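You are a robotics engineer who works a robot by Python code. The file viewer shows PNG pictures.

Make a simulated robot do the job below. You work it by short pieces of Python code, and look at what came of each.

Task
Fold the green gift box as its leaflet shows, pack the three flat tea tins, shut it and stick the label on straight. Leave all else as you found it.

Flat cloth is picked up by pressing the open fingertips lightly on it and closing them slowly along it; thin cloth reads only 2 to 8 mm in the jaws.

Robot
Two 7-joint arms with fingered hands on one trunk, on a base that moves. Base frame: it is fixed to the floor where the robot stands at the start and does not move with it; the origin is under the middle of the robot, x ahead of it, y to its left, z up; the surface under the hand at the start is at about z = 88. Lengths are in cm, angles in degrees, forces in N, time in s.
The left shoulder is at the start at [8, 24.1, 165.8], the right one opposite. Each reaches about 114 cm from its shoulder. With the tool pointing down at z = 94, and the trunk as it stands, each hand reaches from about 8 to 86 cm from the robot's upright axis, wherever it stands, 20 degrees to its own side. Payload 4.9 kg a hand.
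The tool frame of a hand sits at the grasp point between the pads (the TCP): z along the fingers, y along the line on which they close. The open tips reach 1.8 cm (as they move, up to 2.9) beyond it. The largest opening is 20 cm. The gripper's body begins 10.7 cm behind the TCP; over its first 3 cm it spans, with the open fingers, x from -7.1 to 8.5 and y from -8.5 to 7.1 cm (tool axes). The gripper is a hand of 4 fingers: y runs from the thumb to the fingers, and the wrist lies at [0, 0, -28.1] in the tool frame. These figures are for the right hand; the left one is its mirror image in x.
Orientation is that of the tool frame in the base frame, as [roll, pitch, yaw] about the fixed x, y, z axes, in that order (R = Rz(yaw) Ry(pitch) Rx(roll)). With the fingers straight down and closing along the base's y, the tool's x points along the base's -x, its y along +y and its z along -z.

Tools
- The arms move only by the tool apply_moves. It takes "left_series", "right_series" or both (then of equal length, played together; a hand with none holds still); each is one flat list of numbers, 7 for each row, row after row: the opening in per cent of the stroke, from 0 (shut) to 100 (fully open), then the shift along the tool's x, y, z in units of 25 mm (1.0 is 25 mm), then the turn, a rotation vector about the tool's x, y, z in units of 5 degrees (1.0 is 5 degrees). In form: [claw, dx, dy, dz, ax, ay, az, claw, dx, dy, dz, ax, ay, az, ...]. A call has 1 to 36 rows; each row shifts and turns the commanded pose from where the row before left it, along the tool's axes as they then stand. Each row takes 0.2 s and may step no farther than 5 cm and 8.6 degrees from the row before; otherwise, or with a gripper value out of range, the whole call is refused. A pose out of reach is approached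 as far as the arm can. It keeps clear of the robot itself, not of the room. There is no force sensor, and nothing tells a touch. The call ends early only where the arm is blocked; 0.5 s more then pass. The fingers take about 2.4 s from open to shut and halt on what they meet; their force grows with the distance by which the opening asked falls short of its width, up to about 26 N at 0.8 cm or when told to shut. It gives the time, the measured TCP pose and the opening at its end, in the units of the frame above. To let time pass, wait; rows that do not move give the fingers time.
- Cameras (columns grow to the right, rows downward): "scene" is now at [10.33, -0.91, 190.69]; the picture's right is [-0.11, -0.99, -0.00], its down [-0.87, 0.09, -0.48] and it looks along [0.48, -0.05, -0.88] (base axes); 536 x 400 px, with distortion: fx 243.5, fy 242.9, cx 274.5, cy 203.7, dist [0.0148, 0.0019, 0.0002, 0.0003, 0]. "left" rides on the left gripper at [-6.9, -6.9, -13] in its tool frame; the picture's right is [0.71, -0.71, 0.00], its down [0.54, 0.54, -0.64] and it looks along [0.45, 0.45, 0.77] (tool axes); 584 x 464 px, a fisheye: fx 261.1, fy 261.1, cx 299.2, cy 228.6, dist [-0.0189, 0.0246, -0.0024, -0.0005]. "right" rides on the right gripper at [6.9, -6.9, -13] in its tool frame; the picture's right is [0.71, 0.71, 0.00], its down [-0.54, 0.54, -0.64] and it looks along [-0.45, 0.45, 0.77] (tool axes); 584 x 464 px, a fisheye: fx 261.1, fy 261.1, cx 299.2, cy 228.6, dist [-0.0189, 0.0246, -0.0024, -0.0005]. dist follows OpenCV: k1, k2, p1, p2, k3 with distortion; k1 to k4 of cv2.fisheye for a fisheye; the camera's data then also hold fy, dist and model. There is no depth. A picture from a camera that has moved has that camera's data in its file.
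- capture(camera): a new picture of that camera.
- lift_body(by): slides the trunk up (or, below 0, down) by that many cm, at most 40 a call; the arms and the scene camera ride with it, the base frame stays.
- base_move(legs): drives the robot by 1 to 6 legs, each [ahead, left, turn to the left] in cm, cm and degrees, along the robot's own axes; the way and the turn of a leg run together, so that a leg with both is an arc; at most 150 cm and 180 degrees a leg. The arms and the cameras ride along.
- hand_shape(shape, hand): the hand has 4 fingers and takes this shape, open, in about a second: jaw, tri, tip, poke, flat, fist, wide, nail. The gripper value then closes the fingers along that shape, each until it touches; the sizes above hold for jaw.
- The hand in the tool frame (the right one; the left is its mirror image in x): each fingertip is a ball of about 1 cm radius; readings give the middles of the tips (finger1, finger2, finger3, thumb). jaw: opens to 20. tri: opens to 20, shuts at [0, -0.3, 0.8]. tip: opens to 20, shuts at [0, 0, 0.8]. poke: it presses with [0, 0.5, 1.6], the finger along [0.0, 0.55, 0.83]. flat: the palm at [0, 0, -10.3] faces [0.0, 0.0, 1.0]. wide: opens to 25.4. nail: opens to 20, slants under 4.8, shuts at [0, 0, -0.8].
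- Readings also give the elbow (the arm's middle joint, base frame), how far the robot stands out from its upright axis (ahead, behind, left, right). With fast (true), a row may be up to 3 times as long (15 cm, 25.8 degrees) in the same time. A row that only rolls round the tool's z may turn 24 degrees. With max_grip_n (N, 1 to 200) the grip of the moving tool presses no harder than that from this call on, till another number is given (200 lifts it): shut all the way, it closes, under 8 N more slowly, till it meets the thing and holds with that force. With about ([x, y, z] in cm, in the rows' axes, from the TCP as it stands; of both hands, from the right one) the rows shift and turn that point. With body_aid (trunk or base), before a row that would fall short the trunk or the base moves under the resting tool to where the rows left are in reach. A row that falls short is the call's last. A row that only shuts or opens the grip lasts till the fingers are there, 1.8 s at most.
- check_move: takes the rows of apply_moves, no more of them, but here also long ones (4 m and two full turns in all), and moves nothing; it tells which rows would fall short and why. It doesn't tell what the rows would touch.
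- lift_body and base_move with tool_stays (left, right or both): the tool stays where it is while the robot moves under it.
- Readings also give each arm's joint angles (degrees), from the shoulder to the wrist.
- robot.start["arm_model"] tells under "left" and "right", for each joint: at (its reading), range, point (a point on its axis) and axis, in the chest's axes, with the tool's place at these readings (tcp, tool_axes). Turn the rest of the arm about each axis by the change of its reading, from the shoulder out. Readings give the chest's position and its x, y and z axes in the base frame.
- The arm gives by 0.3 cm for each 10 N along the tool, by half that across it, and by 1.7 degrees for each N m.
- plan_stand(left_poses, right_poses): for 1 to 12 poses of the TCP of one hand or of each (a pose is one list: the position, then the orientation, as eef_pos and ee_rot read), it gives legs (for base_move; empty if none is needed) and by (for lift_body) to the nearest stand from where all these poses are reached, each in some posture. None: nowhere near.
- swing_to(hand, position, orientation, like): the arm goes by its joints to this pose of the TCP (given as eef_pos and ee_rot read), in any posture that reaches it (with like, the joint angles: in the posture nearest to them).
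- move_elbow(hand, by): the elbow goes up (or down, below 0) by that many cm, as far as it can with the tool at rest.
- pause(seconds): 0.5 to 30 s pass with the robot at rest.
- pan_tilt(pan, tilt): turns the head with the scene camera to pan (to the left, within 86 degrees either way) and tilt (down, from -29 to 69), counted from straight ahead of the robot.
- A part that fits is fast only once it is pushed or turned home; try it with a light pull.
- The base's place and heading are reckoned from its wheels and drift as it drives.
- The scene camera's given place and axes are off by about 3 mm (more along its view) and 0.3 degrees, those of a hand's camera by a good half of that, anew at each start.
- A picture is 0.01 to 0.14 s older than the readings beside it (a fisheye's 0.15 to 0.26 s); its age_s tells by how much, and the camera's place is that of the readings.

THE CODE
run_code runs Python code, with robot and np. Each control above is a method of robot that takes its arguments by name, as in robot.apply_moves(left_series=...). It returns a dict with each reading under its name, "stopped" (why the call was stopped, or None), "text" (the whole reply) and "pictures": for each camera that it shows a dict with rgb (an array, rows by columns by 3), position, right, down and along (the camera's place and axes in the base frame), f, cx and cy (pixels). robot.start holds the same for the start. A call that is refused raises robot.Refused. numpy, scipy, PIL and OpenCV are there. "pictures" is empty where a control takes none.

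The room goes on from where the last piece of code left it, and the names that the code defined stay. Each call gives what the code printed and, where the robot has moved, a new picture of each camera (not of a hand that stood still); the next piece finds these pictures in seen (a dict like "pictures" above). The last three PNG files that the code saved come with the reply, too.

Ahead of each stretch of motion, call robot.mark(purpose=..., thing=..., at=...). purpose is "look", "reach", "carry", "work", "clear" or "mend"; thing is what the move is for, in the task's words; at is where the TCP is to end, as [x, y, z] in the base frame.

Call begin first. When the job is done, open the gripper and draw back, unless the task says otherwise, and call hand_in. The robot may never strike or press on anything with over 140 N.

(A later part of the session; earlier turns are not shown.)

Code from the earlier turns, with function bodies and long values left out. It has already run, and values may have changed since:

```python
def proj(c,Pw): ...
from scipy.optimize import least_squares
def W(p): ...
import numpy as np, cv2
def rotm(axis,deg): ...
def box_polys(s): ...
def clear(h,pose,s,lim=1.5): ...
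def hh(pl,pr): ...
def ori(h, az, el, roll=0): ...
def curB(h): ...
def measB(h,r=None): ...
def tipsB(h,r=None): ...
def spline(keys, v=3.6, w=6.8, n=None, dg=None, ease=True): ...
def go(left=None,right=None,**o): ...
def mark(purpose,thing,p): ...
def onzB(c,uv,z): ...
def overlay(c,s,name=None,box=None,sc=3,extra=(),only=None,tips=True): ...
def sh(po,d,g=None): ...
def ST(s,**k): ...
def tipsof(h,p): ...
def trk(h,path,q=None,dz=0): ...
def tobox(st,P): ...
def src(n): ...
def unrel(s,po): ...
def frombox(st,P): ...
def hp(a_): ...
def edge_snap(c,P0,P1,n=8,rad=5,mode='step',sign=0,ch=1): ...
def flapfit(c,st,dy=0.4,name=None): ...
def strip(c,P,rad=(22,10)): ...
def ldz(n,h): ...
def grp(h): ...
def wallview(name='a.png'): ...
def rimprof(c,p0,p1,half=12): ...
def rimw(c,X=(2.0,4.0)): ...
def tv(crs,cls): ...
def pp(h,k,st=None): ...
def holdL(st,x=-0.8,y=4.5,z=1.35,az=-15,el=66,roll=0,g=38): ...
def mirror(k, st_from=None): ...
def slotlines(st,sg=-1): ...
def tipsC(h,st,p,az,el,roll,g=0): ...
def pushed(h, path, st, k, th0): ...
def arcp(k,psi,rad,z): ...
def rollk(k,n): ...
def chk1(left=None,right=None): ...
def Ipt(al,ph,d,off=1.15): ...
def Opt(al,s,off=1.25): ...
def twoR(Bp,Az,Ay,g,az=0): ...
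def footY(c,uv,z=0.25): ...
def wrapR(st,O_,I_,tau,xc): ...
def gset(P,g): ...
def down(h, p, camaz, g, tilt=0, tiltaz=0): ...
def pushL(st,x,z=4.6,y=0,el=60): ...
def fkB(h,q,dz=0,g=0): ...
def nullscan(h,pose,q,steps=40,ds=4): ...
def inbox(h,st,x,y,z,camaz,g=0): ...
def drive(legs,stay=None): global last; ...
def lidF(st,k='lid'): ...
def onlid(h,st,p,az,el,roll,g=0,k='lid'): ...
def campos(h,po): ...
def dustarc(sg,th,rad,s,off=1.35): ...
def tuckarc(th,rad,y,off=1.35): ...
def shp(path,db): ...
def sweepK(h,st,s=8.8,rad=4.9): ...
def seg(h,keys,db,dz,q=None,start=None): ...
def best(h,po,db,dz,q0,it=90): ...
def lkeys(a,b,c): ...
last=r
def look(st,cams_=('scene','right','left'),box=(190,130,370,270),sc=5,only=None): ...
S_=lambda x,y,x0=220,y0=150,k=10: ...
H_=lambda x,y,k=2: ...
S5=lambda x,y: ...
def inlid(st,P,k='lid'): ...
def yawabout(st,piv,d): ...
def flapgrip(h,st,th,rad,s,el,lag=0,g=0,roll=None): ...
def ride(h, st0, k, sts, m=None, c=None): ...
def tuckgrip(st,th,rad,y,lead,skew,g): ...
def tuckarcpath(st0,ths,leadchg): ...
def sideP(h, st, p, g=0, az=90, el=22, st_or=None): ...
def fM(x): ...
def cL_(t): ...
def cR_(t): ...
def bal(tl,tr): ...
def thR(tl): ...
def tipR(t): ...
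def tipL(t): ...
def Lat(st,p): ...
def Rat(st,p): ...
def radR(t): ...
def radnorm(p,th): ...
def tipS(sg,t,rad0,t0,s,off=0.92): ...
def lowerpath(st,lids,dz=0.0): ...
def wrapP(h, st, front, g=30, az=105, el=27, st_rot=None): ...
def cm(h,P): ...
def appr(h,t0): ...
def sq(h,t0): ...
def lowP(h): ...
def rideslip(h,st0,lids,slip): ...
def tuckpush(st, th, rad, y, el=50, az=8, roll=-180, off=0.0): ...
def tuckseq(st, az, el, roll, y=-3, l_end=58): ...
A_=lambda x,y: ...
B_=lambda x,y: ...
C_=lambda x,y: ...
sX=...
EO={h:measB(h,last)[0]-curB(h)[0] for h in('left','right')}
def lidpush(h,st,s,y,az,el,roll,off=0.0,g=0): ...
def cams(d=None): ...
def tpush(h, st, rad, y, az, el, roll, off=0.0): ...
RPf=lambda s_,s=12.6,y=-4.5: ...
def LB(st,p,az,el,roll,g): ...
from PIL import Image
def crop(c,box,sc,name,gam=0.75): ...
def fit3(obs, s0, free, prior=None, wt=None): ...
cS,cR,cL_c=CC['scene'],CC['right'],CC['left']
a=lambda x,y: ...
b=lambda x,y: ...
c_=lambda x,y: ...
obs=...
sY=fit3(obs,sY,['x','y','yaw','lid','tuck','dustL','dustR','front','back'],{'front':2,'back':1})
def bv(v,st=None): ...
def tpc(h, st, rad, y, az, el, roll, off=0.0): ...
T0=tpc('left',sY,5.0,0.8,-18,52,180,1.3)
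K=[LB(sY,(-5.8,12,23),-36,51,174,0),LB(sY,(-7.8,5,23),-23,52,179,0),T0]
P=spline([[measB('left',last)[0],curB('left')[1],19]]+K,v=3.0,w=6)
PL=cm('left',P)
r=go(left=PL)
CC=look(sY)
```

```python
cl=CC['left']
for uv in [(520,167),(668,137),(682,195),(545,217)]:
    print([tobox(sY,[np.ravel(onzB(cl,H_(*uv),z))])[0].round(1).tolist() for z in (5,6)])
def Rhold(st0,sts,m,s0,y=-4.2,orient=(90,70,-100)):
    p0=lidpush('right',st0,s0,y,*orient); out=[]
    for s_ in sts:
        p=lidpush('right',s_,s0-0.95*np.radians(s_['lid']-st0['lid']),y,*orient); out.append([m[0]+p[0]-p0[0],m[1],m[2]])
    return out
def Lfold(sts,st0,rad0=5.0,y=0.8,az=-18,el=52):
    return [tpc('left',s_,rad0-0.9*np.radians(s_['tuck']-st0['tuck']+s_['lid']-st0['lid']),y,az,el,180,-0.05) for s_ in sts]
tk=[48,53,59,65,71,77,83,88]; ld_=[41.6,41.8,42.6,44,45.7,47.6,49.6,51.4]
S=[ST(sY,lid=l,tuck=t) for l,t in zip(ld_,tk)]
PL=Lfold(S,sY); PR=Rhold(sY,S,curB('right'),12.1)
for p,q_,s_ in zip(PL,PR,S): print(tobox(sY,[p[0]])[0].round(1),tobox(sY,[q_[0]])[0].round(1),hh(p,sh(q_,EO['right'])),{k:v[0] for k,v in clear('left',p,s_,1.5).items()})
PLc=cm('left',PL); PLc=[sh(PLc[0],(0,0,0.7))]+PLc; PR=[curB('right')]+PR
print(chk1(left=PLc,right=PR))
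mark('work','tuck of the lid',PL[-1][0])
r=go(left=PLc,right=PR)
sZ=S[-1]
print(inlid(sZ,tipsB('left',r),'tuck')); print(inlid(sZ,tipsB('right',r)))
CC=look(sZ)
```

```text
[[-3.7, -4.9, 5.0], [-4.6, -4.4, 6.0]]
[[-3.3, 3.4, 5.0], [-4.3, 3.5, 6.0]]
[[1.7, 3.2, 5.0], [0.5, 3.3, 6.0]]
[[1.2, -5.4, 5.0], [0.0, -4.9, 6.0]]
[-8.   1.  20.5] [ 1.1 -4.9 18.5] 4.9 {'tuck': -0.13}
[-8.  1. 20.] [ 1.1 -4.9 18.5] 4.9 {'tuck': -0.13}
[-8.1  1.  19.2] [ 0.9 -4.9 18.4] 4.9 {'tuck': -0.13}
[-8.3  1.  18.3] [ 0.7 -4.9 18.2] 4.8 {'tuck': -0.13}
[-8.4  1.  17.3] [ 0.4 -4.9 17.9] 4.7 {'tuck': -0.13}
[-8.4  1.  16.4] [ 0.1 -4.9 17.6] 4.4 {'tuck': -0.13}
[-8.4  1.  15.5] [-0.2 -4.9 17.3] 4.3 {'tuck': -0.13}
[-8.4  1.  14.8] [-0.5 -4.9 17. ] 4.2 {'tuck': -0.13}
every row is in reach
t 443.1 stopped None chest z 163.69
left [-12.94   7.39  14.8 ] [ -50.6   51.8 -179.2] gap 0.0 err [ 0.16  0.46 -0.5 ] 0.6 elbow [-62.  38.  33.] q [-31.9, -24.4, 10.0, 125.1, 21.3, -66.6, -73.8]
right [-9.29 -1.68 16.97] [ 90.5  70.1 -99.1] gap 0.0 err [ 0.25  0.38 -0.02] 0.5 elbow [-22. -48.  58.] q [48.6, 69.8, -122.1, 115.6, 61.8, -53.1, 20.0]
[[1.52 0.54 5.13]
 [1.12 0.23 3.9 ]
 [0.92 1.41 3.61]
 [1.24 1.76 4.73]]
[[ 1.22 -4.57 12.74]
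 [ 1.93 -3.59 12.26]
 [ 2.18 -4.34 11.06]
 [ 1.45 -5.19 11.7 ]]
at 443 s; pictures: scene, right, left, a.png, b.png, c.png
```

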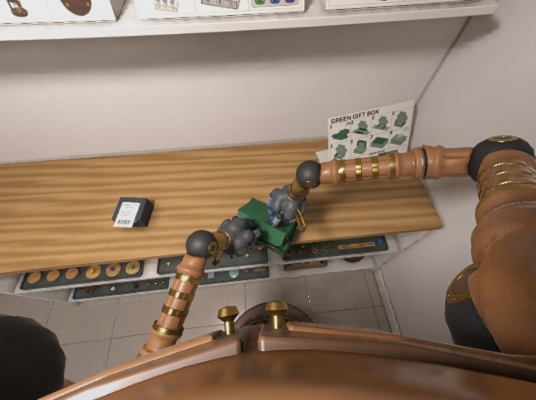

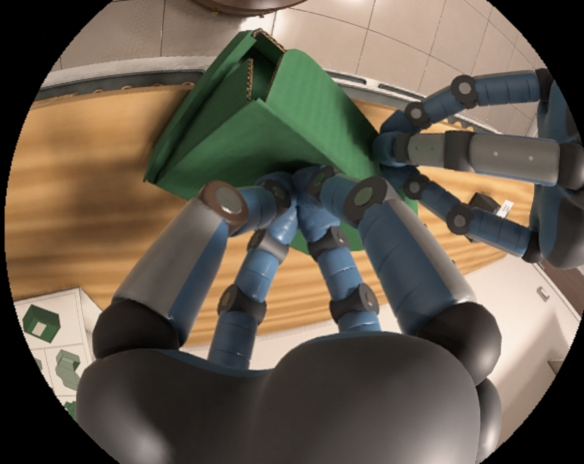

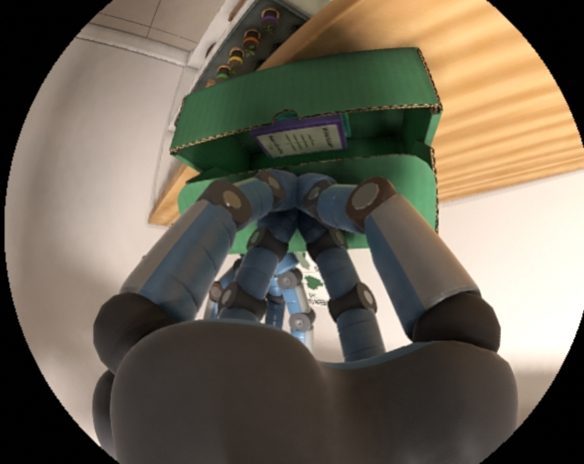

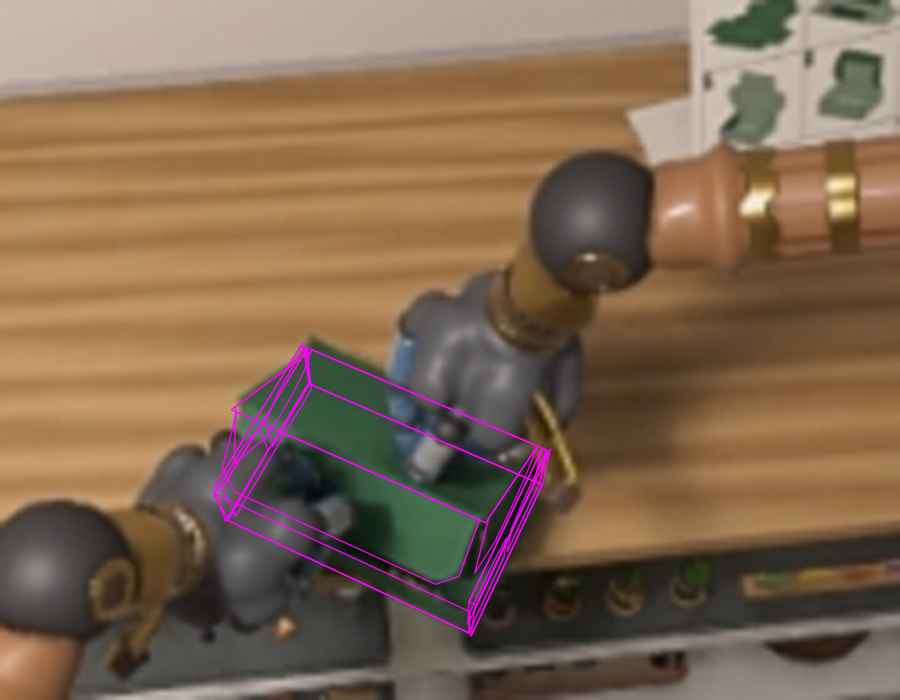

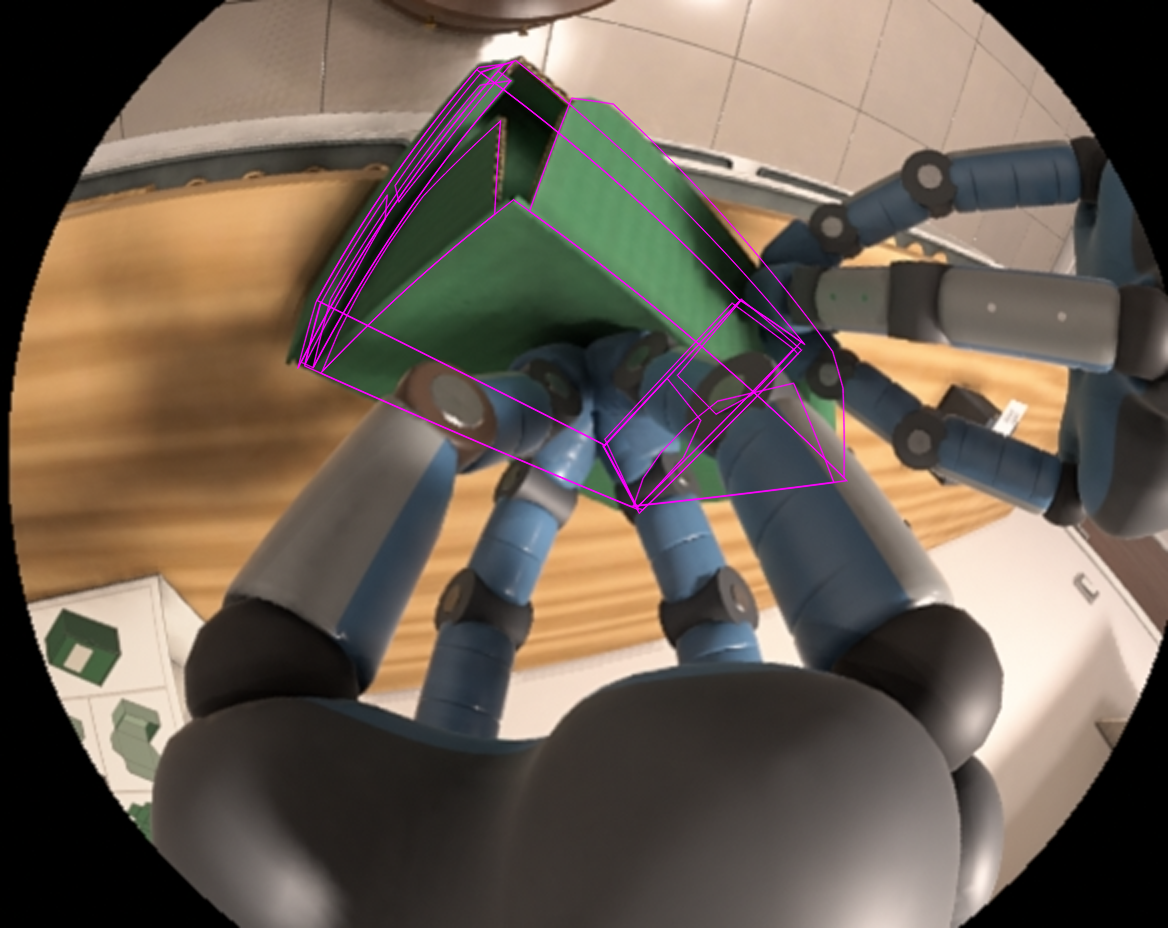

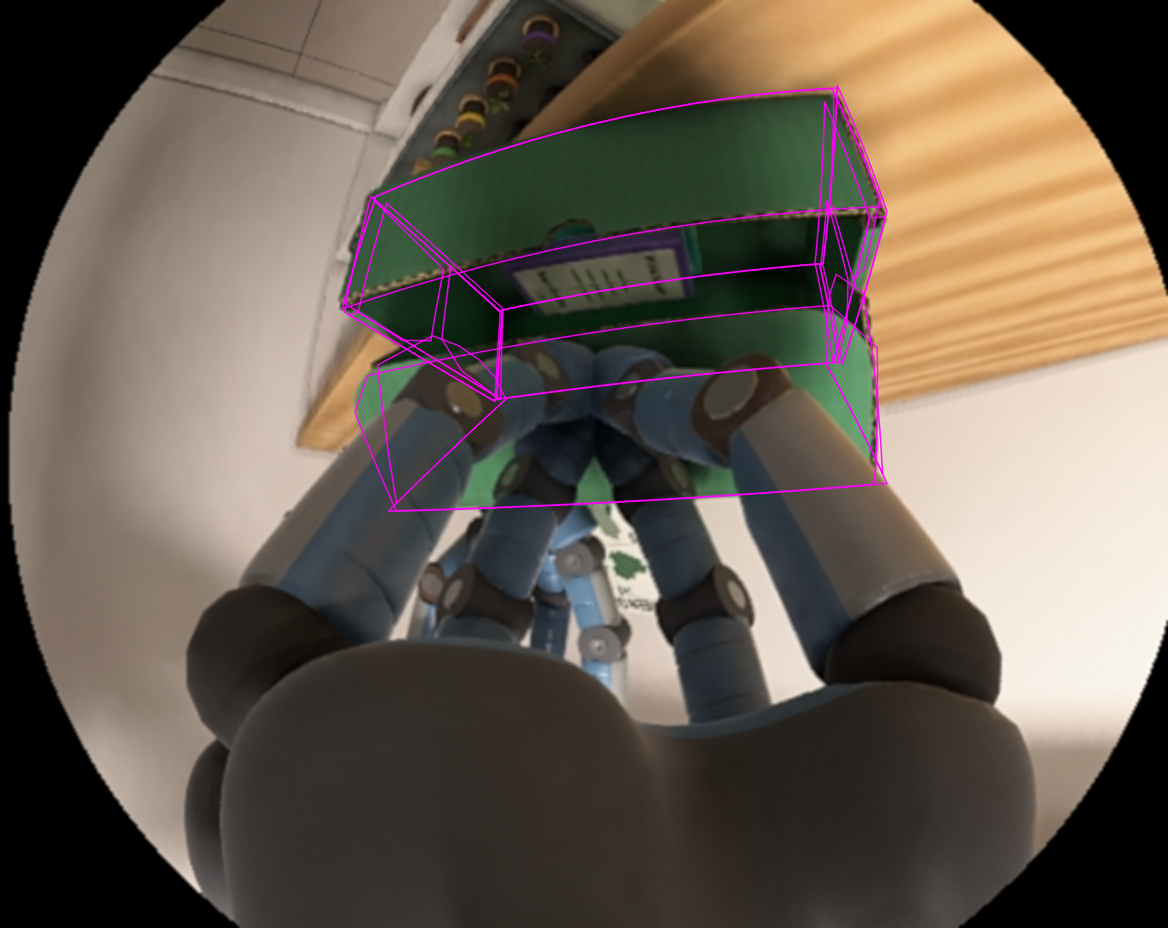

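```python
tk=[92,96,100,103.5,106,107.5]; ld_=[52.8,54.3,56,57.7,59.3,60.5]
S=[ST(sY,lid=l,tuck=t) for l,t in zip(ld_,tk)]
PL=Lfold(S,sY); PR=Rhold(sZ,S,curB('right'),12.0)
for p,q_,s_ in zip(PL,PR,S): print(tobox(sY,[p[0]])[0].round(1),tobox(sY,[q_[0]])[0].round(1),hh(p,sh(q_,EO['right'])),{k:v[0] for k,v in clear('left',p,s_,1.5).items()},tobox(sY,box_polys(s_)['tuck'])[2].round(1))
PLc=cm('left',PL)
print(chk1(left=PLc,right=PR))
mark('work','tuck of the lid',PL[-1][0])
r=go(left=PLc,right=PR)
sZ=S[-1]
print(inlid(sZ,tipsB('left',r),'tuck')); print(inlid(sZ,tipsB('right',r)))
CC=look(sZ,only=('lid','tuck','front','sideL','sideR'))
```

```text
[-8.4  1.  14.3] [-0.7 -4.9 16.7] 4.1 {'tuck': -0.13} [-8.3 -8.8 10.9]
[-8.4  1.  13.8] [-0.9 -4.9 16.5] 4.0 {'tuck': -0.13} [-8.  -8.8 10.2]
[-8.3  1.  13.2] [-1.1 -4.9 16.2] 3.9 {'lid': 1.3, 'tuck': -0.13} [-7.6 -8.8  9.5]
[-8.3  1.  12.7] [-1.3 -4.9 15.9] 3.8 {'lid': 1.05, 'tuck': -0.13} [-7.3 -8.8  9. ]
[-8.3  1.  12.2] [-1.5 -4.9 15.6] 3.7 {'lid': 0.86, 'tuck': -0.13} [-7.1 -8.8  8.5]
[-8.4  1.  11.9] [-1.7 -4.9 15.3] 3.6 {'lid': 0.73, 'tuck': -0.13} [-6.9 -8.8  8.1]
every row is in reach
t 444.8 stopped None chest z 163.51
left [-12.93   7.15  11.95] [ -50.5   51.8 -179.2] gap 0.0 err [ 0.15  0.24 -0.42] 0.5 elbow [-62.  38.  33.] q [-32.0, -24.5, 9.6, 121.3, 21.6, -62.9, -74.9]
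right [-10.15  -0.94  15.58] [ 90.5  70.1 -99.1] gap 0.0 err [0.38 0.48 0.25] 0.5 elbow [-21. -47.  57.] q [47.9, 68.7, -123.6, 115.1, 59.6, -52.4, 21.6]
[[2.18 0.35 4.33]
 [1.24 0.04 3.44]
 [0.93 1.22 3.29]
 [1.76 1.57 4.12]]
[[ 1.38 -4.29 12.78]
 [ 2.04 -3.37 12.17]
 [ 2.12 -4.07 10.85]
 [ 1.52 -5.04 11.63]]
at 445 s; pictures: scene, right, left, a.png, b.png, c.png
```

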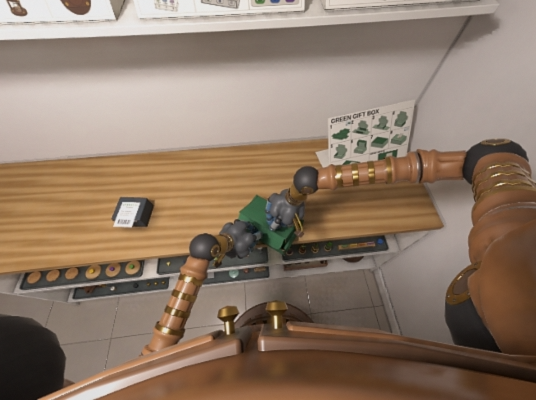

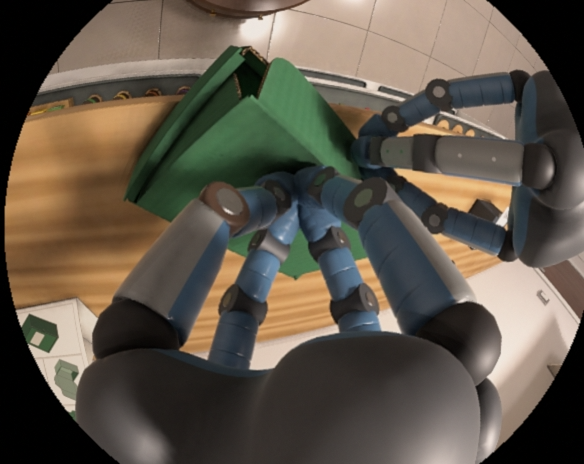

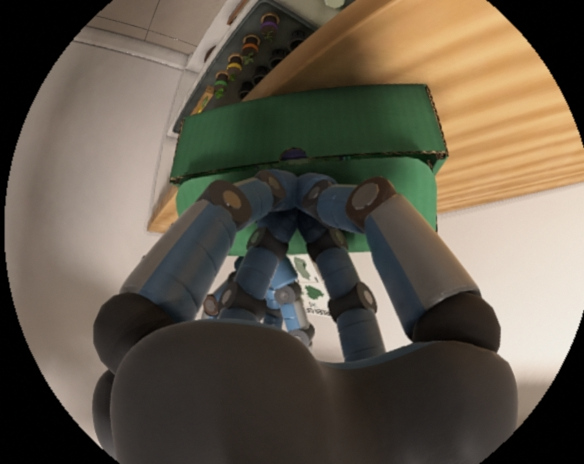

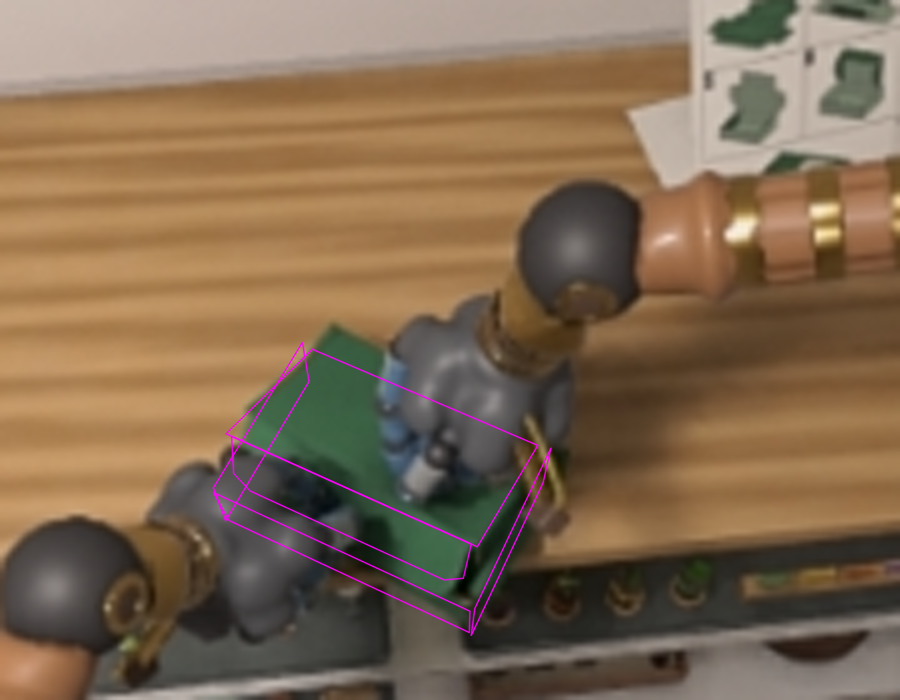

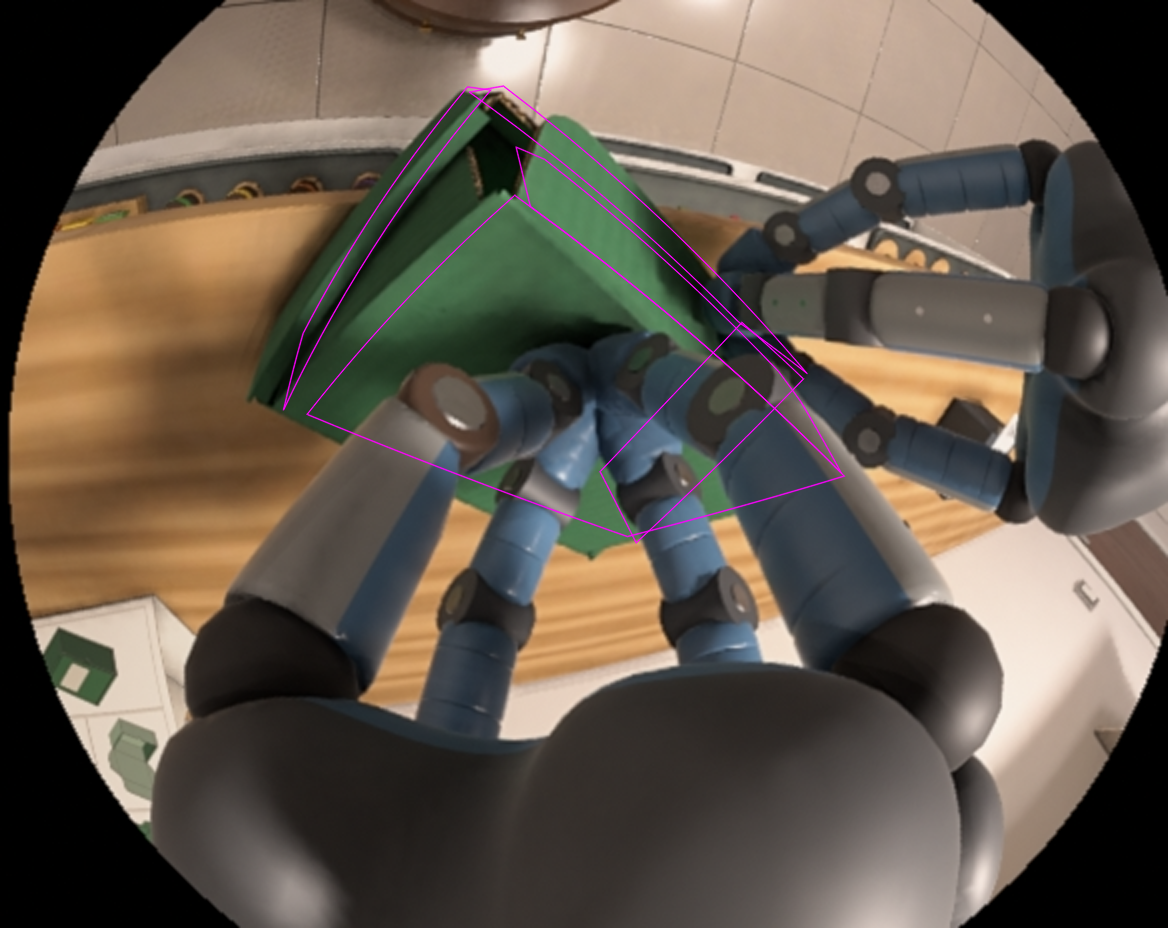

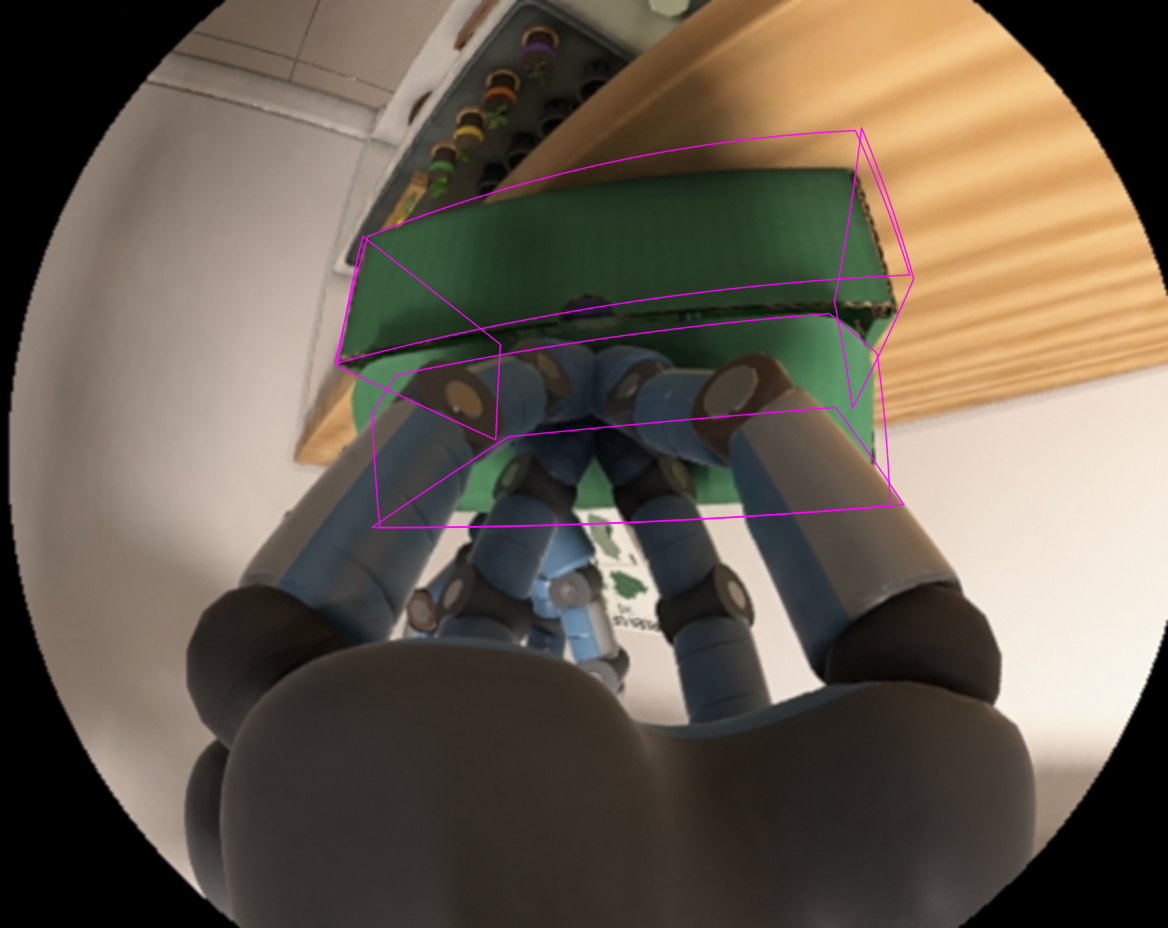

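```python
crop(CC['scene'],(220,185,320,265),10,'a.png')
crop(CC['right'],(110,30,410,290),4,'b.png')
crop(CC['left'],(155,70,465,270),4,'c.png',0.6)
```

```text
at 445 s; pictures: a.png, b.png, c.png
```

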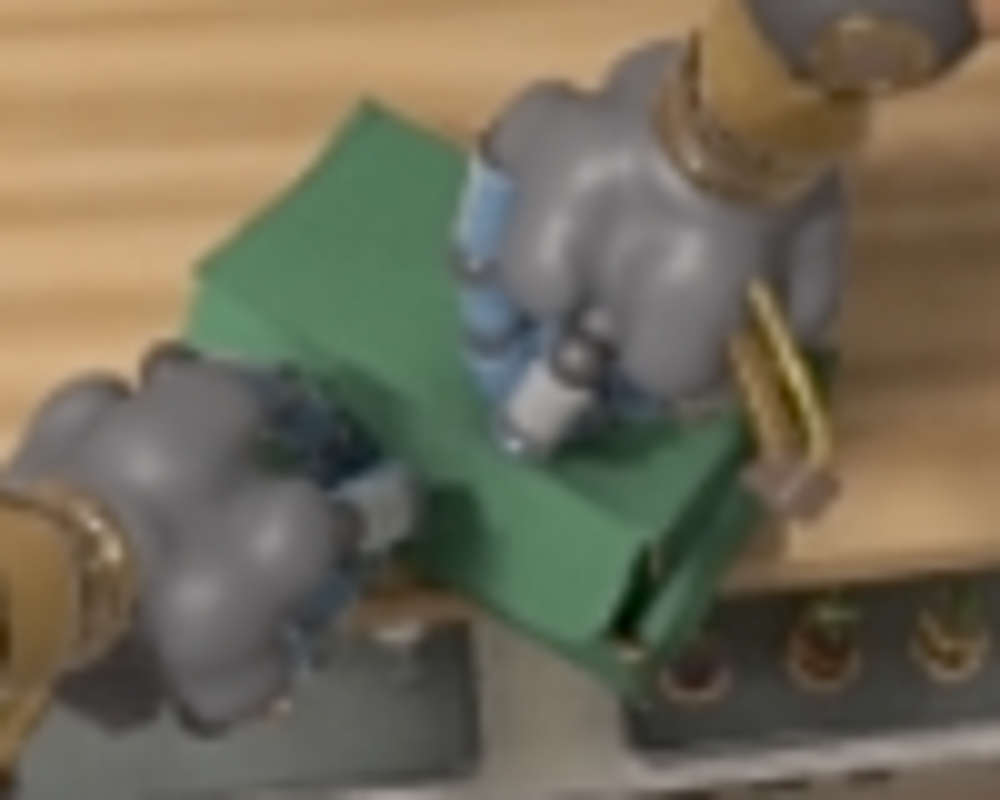

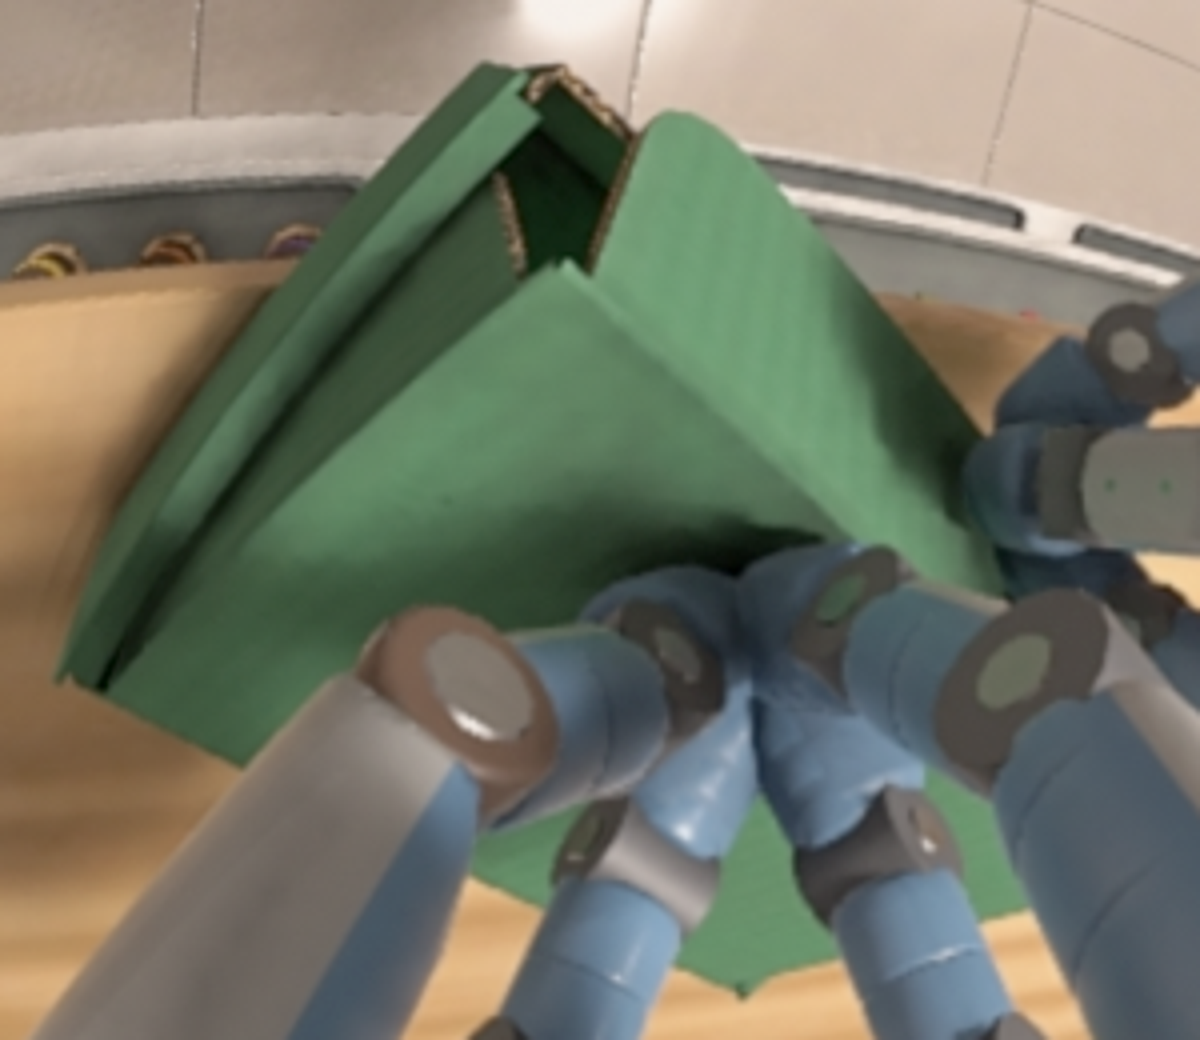

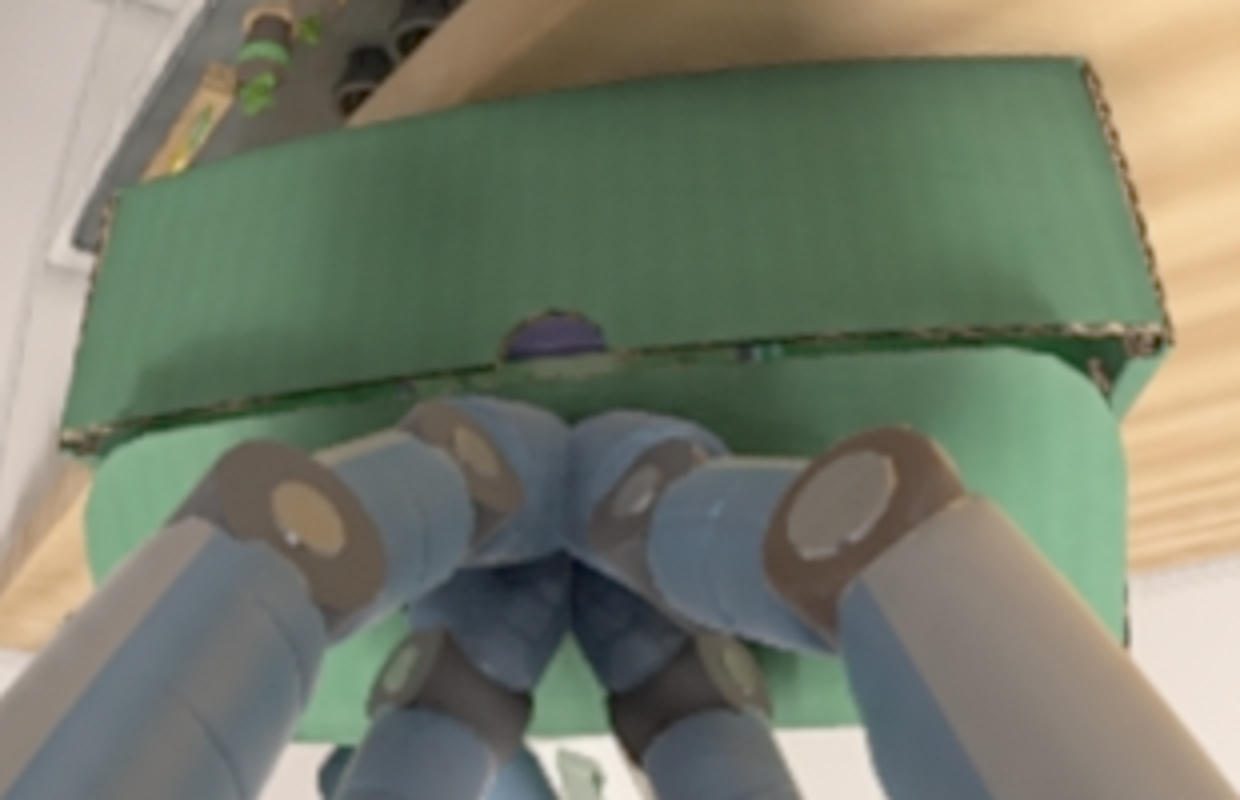

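```python
cS,cR,cL_c=CC['scene'],CC['right'],CC['left']
a=lambda x,y:S_(x,y,220,185,10); b=lambda x,y:S_(x,y,110,30,4); c_=lambda x,y:S_(x,y,155,70,4)
obs=[(cS,a(197,272),'lid',2),(cS,a(645,535),'lid',1),(cS,a(638,700),'front',0),(cS,a(368,100),'sideL',2),
(cR,b(60,680),'sideR',2),(cR,b(105,695),'lid',0),(cR,b(567,265),'lid',1),(cR,b(560,68),'front',1),(cR,b(742,995),'sideL',2),(cR,b(820,235),'tuck',2,3),(cR,b(950,400),'tuck',2,3),(cR,b(622,190),'tuck',0,1),
(cL_c,c_(1082,60),'front',3),(cL_c,c_(118,190),'front',0),(cL_c,c_(1160,328),'front',2),(cL_c,c_(65,438),'front',1),(cL_c,c_(900,350),'tuck',2,3),(cL_c,c_(220,422),'tuck',2,3),(cL_c,c_(310,742),'lid',1,2),(cL_c,c_(830,727),'lid',1,2)]
sA=fit3(obs,sZ,['x','y','yaw','lid','tuck','front','back'],{'front':2,'back':1})
print(inlid(sA,tipsB('right',last))); print(inlid(sA,tipsB('left',last),'tuck'))
bp=box_polys(sA); print(tobox(sA,bp['tuck']).round(2)); print(tobox(sA,bp['front']).round(2)); print(tobox(sA,tipsB('left',last)).round(2)); print(tobox(sA,tipsB('right',last)).round(2))
for n,f_ in zip(('scene','right','left'),'abc'): overlay(CC[n],sA,f_+'.png',box={'scene':(220,185,320,265),'right':(110,30,410,290),'left':(155,70,465,270)}[n],sc=10 if n=='scene' else 4,only=('lid','tuck','front','sideL','sideR'))
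```

```text
{'x': -5.7, 'y': 0.3, 'yaw': -39.0, 'lid': 64.5, 'tuck': 85.1, 'front': 86.0, 'back': 89.6} eps 25.9
[[-0.8, 0.9], [1.3, 1.5], [0.2, 0.9], [-0.3, 0.3], [0.8, -0.3], [0.6, 0.1], [-0.3, -2.5], [0.0, -0.3], [1.7, 1.8], [-0.9], [0.5], [-0.6], [-1.2, 1.1], [1.2, 1.7], [1.8, 3.5], [-1.1, 3.1], [-1.4], [-1.4], [0.4], [1.0]]
[[ 1.59 -3.91 13.72]
 [ 2.17 -2.91 13.16]
 [ 2.2  -3.49 11.78]
 [ 1.7  -4.55 12.5 ]]
[[ 2.05  0.12  4.79]
 [ 1.44 -0.08  3.63]
 [ 1.29  1.13  3.44]
 [ 1.83  1.38  4.52]]
[[ -5.85 -10.3   13.89]
 [ -8.49 -10.3    9.47]
 [ -9.26  -8.8    8.18]
 [ -9.26   8.8    8.18]
 [ -8.49  10.3    9.47]
 [ -5.85  10.3   13.89]]
[[ -7.6  -11.65   0.1 ]
 [ -8.12 -11.65   7.48]
 [ -8.12  11.65   7.48]
 [ -7.6   11.65   0.1 ]]
[[-10.07   0.12  10.83]
 [ -8.94  -0.08  11.51]
 [ -8.72   1.13  11.6 ]
 [ -9.74   1.38  10.95]]
[[-4.   -3.91 14.76]
 [-3.25 -2.91 15.04]
 [-1.99 -3.49 14.47]
 [-2.86 -4.55 14.33]]
at 445 s; pictures: a.png, b.png, c.png
```

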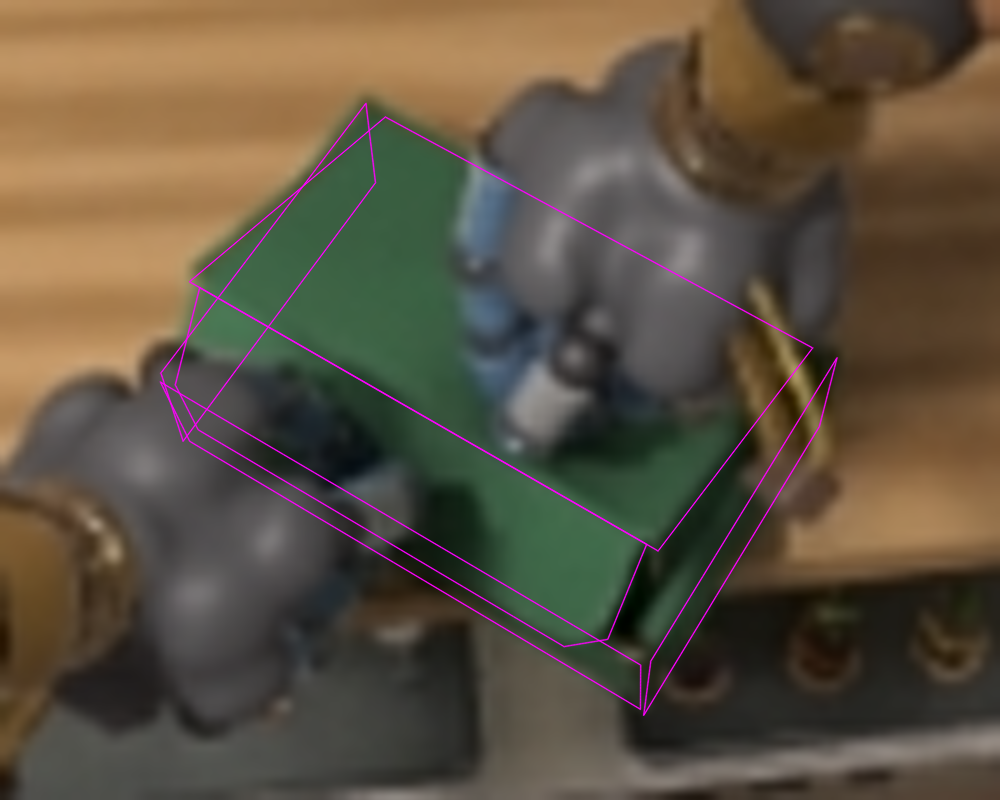

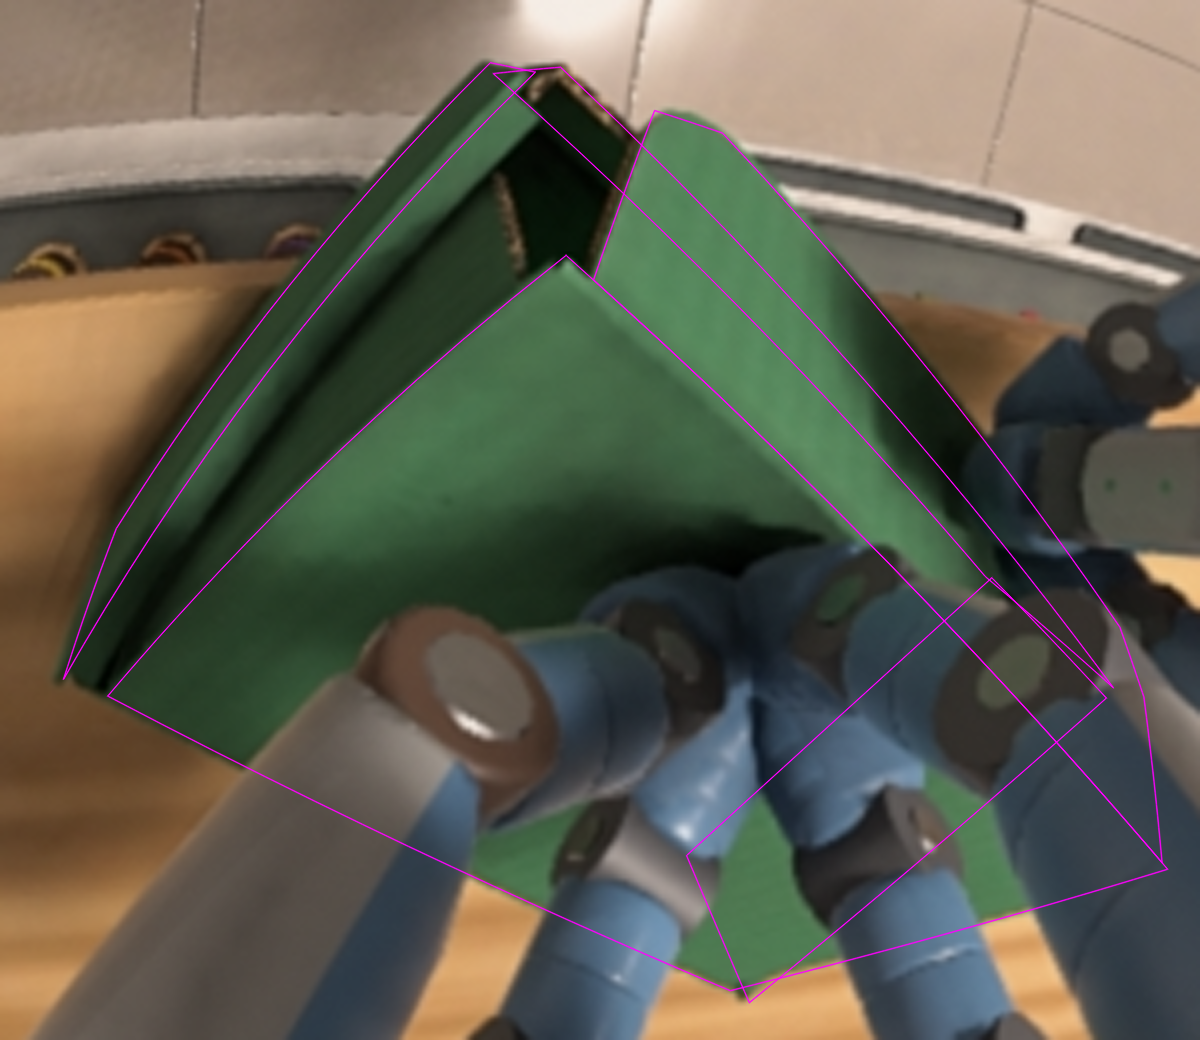

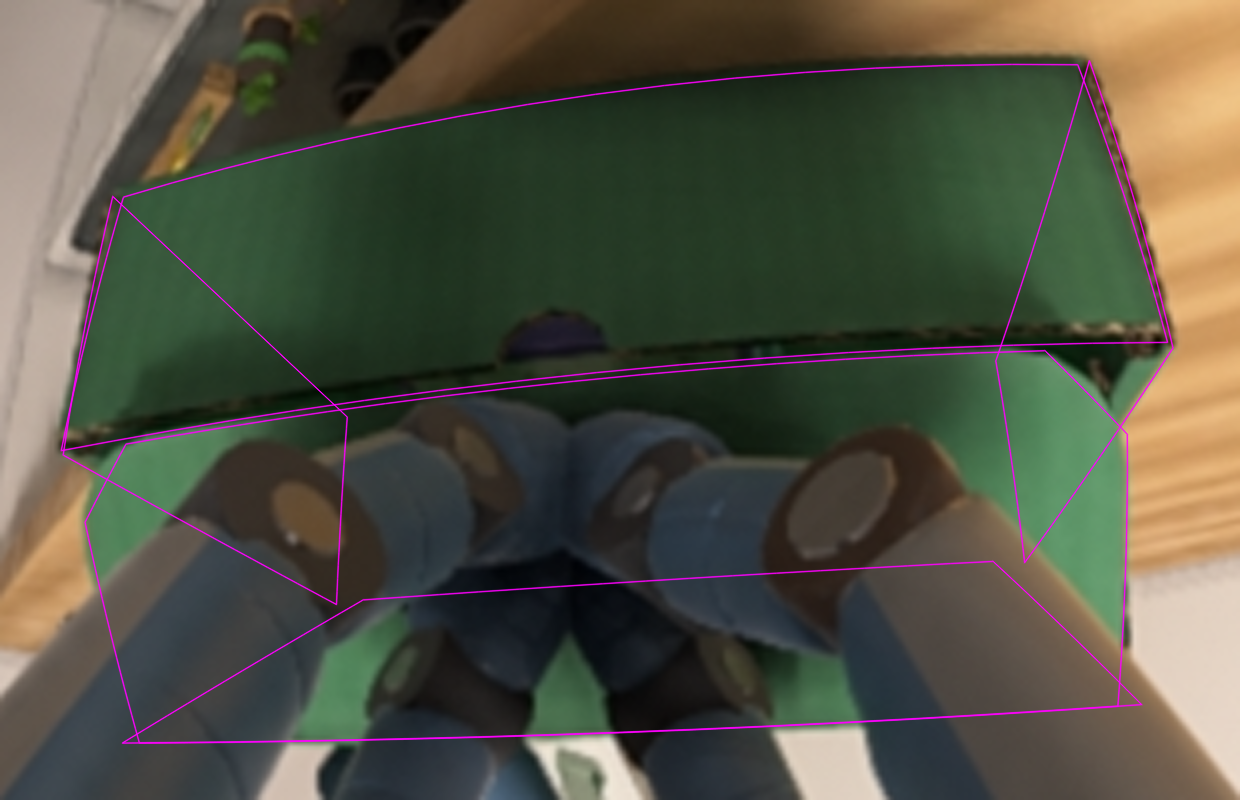

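```python
def backstop(st,y,z,az,el,roll,gap=0.0):
    R=ori('right',az,el,roll); P=[frombox(st,[[11,y,z]])[0]-R@[0,0,0.8],R,0]
    for it in range(12):
        c=clear('right',P,st,5); d=min(c[k][0] for k in ('back','lid') if k in c)
        P=sh(P,bv([-(d-gap-0.1),0,0],st))
    return P,c
for az,el,roll in [(90,70,-100),(100,62,-92),(115,60,-80),(130,60,-65),(115,52,-80)]:
  for z in (4.5,6):
    P,c=backstop(sA,0,z,az,el,roll)
    Q,E,err,mg=trk('right',spline([curB('right'),P]))
    s2=ST(sA,lid=58); c2=clear('right',P,s2,5)
    print((az,el,roll),z,P[0].round(1),{k:v for k,v in c.items() if v[0]<1.2},c2.get('lid'),tobox(sA,tipsof('right',P)).round(1).tolist(),Q[-1].round(0),round(err,2),round(mg))
```

```text
(90, 70, -100) 4.5 [ 2.7 -6.8  5.3] {'back': (0.1, 9), 'lid': (0.11, 9)} (0.11, 9) [[9.9, -0.1, 4.7], [10.8, 1.0, 4.8], [11.8, 0.1, 4.3], [10.9, -1.0, 4.2]] [  41.   65. -122.   84.   80.  -43.   -9.] 0.0 23
(90, 70, -100) 6 [ 2.3 -6.5  6.8] {'back': (0.1, 11), 'lid': (0.1, 11)} (0.1, 11) [[9.4, -0.1, 6.2], [10.3, 1.0, 6.3], [11.3, 0.1, 5.8], [10.4, -1.0, 5.7]] [  42.   66. -121.   87.   79.  -44.   -7.] 0.0 23
(100, 62, -92) 4.5 [ 2.4 -6.6  5.2] {'back': (0.1, 9), 'lid': (0.1, 9)} (0.1, 9) [[9.5, -0.2, 4.8], [10.4, 0.9, 4.8], [11.3, 0.2, 4.2], [10.4, -0.9, 4.2]] [  43.   61. -118.   78.   95.  -46.  -28.] 0.0 23
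(100, 62, -92) 6 [ 2.1 -6.3  6.7] {'back': (0.1, 12), 'lid': (0.1, 12)} (0.1, 12) [[9.0, -0.2, 6.3], [9.9, 0.9, 6.3], [10.9, 0.2, 5.7], [10.0, -0.9, 5.7]] [  44.   63. -119.   81.   94.  -46.  -26.] 0.0 23
(115, 60, -80) 4.5 [ 2.2 -6.3  5.2] {'back': (0.1, 9), 'lid': (0.1, 9)} (0.1, 9) [[9.1, -0.2, 4.9], [9.9, 1.0, 4.8], [10.9, 0.2, 4.1], [10.1, -1.0, 4.2]] [  39.   61. -115.   70.  103.  -54.  -36.] 0.0 23
(115, 60, -80) 6 [ 2.1 -6.2  6.7] {'back': (0.1, 12), 'lid': (0.1, 12)} (0.1, 12) [[8.9, -0.2, 6.4], [9.7, 1.0, 6.3], [10.7, 0.2, 5.6], [9.9, -1.0, 5.7]] [  39.   62. -116.   73.  103.  -54.  -34.] 0.0 23
(130, 60, -65) 4.5 [ 2.2 -6.2  5.2] {'back': (0.1, 11), 'lid': (0.11, 9)} (0.11, 9) [[9.0, -0.2, 5.0], [9.7, 1.0, 4.7], [10.7, 0.2, 4.0], [9.9, -1.0, 4.3]] [  32.   61. -114.   63.  105.  -62.  -36.] 0.0 23
(130, 60, -65) 6 [ 2.1 -6.1  6.7] {'back': (0.1, 12), 'lid': (0.1, 12)} (0.1, 12) [[8.9, -0.2, 6.5], [9.6, 1.0, 6.2], [10.6, 0.2, 5.5], [9.9, -1.0, 5.8]] [  33.   63. -114.   66.  106.  -62.  -34.] 0.0 23
(115, 52, -80) 4.5 [ 2.  -6.2  5.1] {'back': (0.1, 11), 'lid': (0.15, 9)} (0.15, 9) [[8.8, -0.2, 5.0], [9.6, 0.9, 4.9], [10.5, 0.2, 4.0], [9.7, -0.9, 4.1]] [  39.   57. -112.   64.  111.  -59.  -47.] 0.0 23
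(115, 52, -80) 6 [ 2.  -6.2  6.6] {'back': (0.1, 12), 'lid': (0.1, 12)} (0.1, 12) [[8.8, -0.2, 6.5], [9.6, 0.9, 6.4], [10.5, 0.2, 5.5], [9.7, -0.9, 5.6]] [  40.   59. -112.   66.  111.  -59.  -45.] 0.0 23
at 445 s; pictures: none, as the robot has not moved
```

```python
EO['left']=measB('left',last)[0]-curB('left')[0]; EO['right']=measB('right',last)[0]-curB('right')[0]
BS,c=backstop(sA,0.3,5.3,102,61,-90,0.0)
mR=measB('right',last); mR=[mR[0],curB('right')[1],0]
K=[sh(mR,bv([2.0,0.3,1.0],sA)),[frombox(sA,[[6.5,-1.8,13.5]])[0],ori('right',97,65,-95),0],[BS[0]+bv([1.0,-0.2,4.0],sA),BS[1],0],sh(BS,bv([0.9,0,0.6],sA)),BS]
P=spline([mR]+K,v=2.2,w=6)
for i,p in enumerate(P): print(i,tobox(sA,[p[0]])[0].round(1),{k:v[0] for k,v in clear('right',p,sA,2.5).items() if k in('lid','back','table','tuck')},'hh',hh(measB('left',last),p))
PR=cm('right',P); print(chk1(right=PR))
mark('reach','back wall of the gift box',BS[0])
r=go(right=PR)
CC=look(sA,only=('lid','tuck','front','sideL','sideR','back'))
```

```text
0 [-1.4 -3.6 16.4] {'lid': 2.11} hh 4.9
1 [ 0.1 -3.3 16.5] {} hh 6.3
2 [ 1.9 -3.  16. ] {} hh 7.6
3 [ 3.8 -2.5 15. ] {} hh 9.3
4 [ 5.8 -2.  13.9] {} hh 11.1
5 [ 7.8 -1.4 12.8] {} hh 13.1
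6 [10.  -0.6 11.7] {} hh 15.1
7 [11.4 -0.2 10.4] {} hh 16.1
8 [11.4 -0.1  8.7] {'back': 1.66, 'lid': 1.66} hh 15.8
9 [11.4  0.   6.9] {'back': 1.22, 'lid': 1.22} hh 15.5
10 [10.4  0.1  6. ] {'back': 0.1, 'lid': 0.1} hh 14.6
every row is in reach
t 447.5 stopped None chest z 163.59
left [-12.97   7.15  11.94] [ -50.5   51.9 -179.1] gap 0.0 err [ 0.11  0.24 -0.43] 0.6 elbow [-62.  38.  33.] q [-32.0, -24.6, 9.6, 121.3, 21.5, -62.8, -74.9]
right [ 2.52 -6.51  5.89] [102.7  61.  -88.9] gap 0.0 err [0.47 0.17 0.14] 0.5 elbow [-21. -44.  52.] q [44.2, 60.6, -116.4, 78.7, 94.2, -48.5, -27.8]
at 449 s; pictures: scene, right, a.png, b.png, c.png
```

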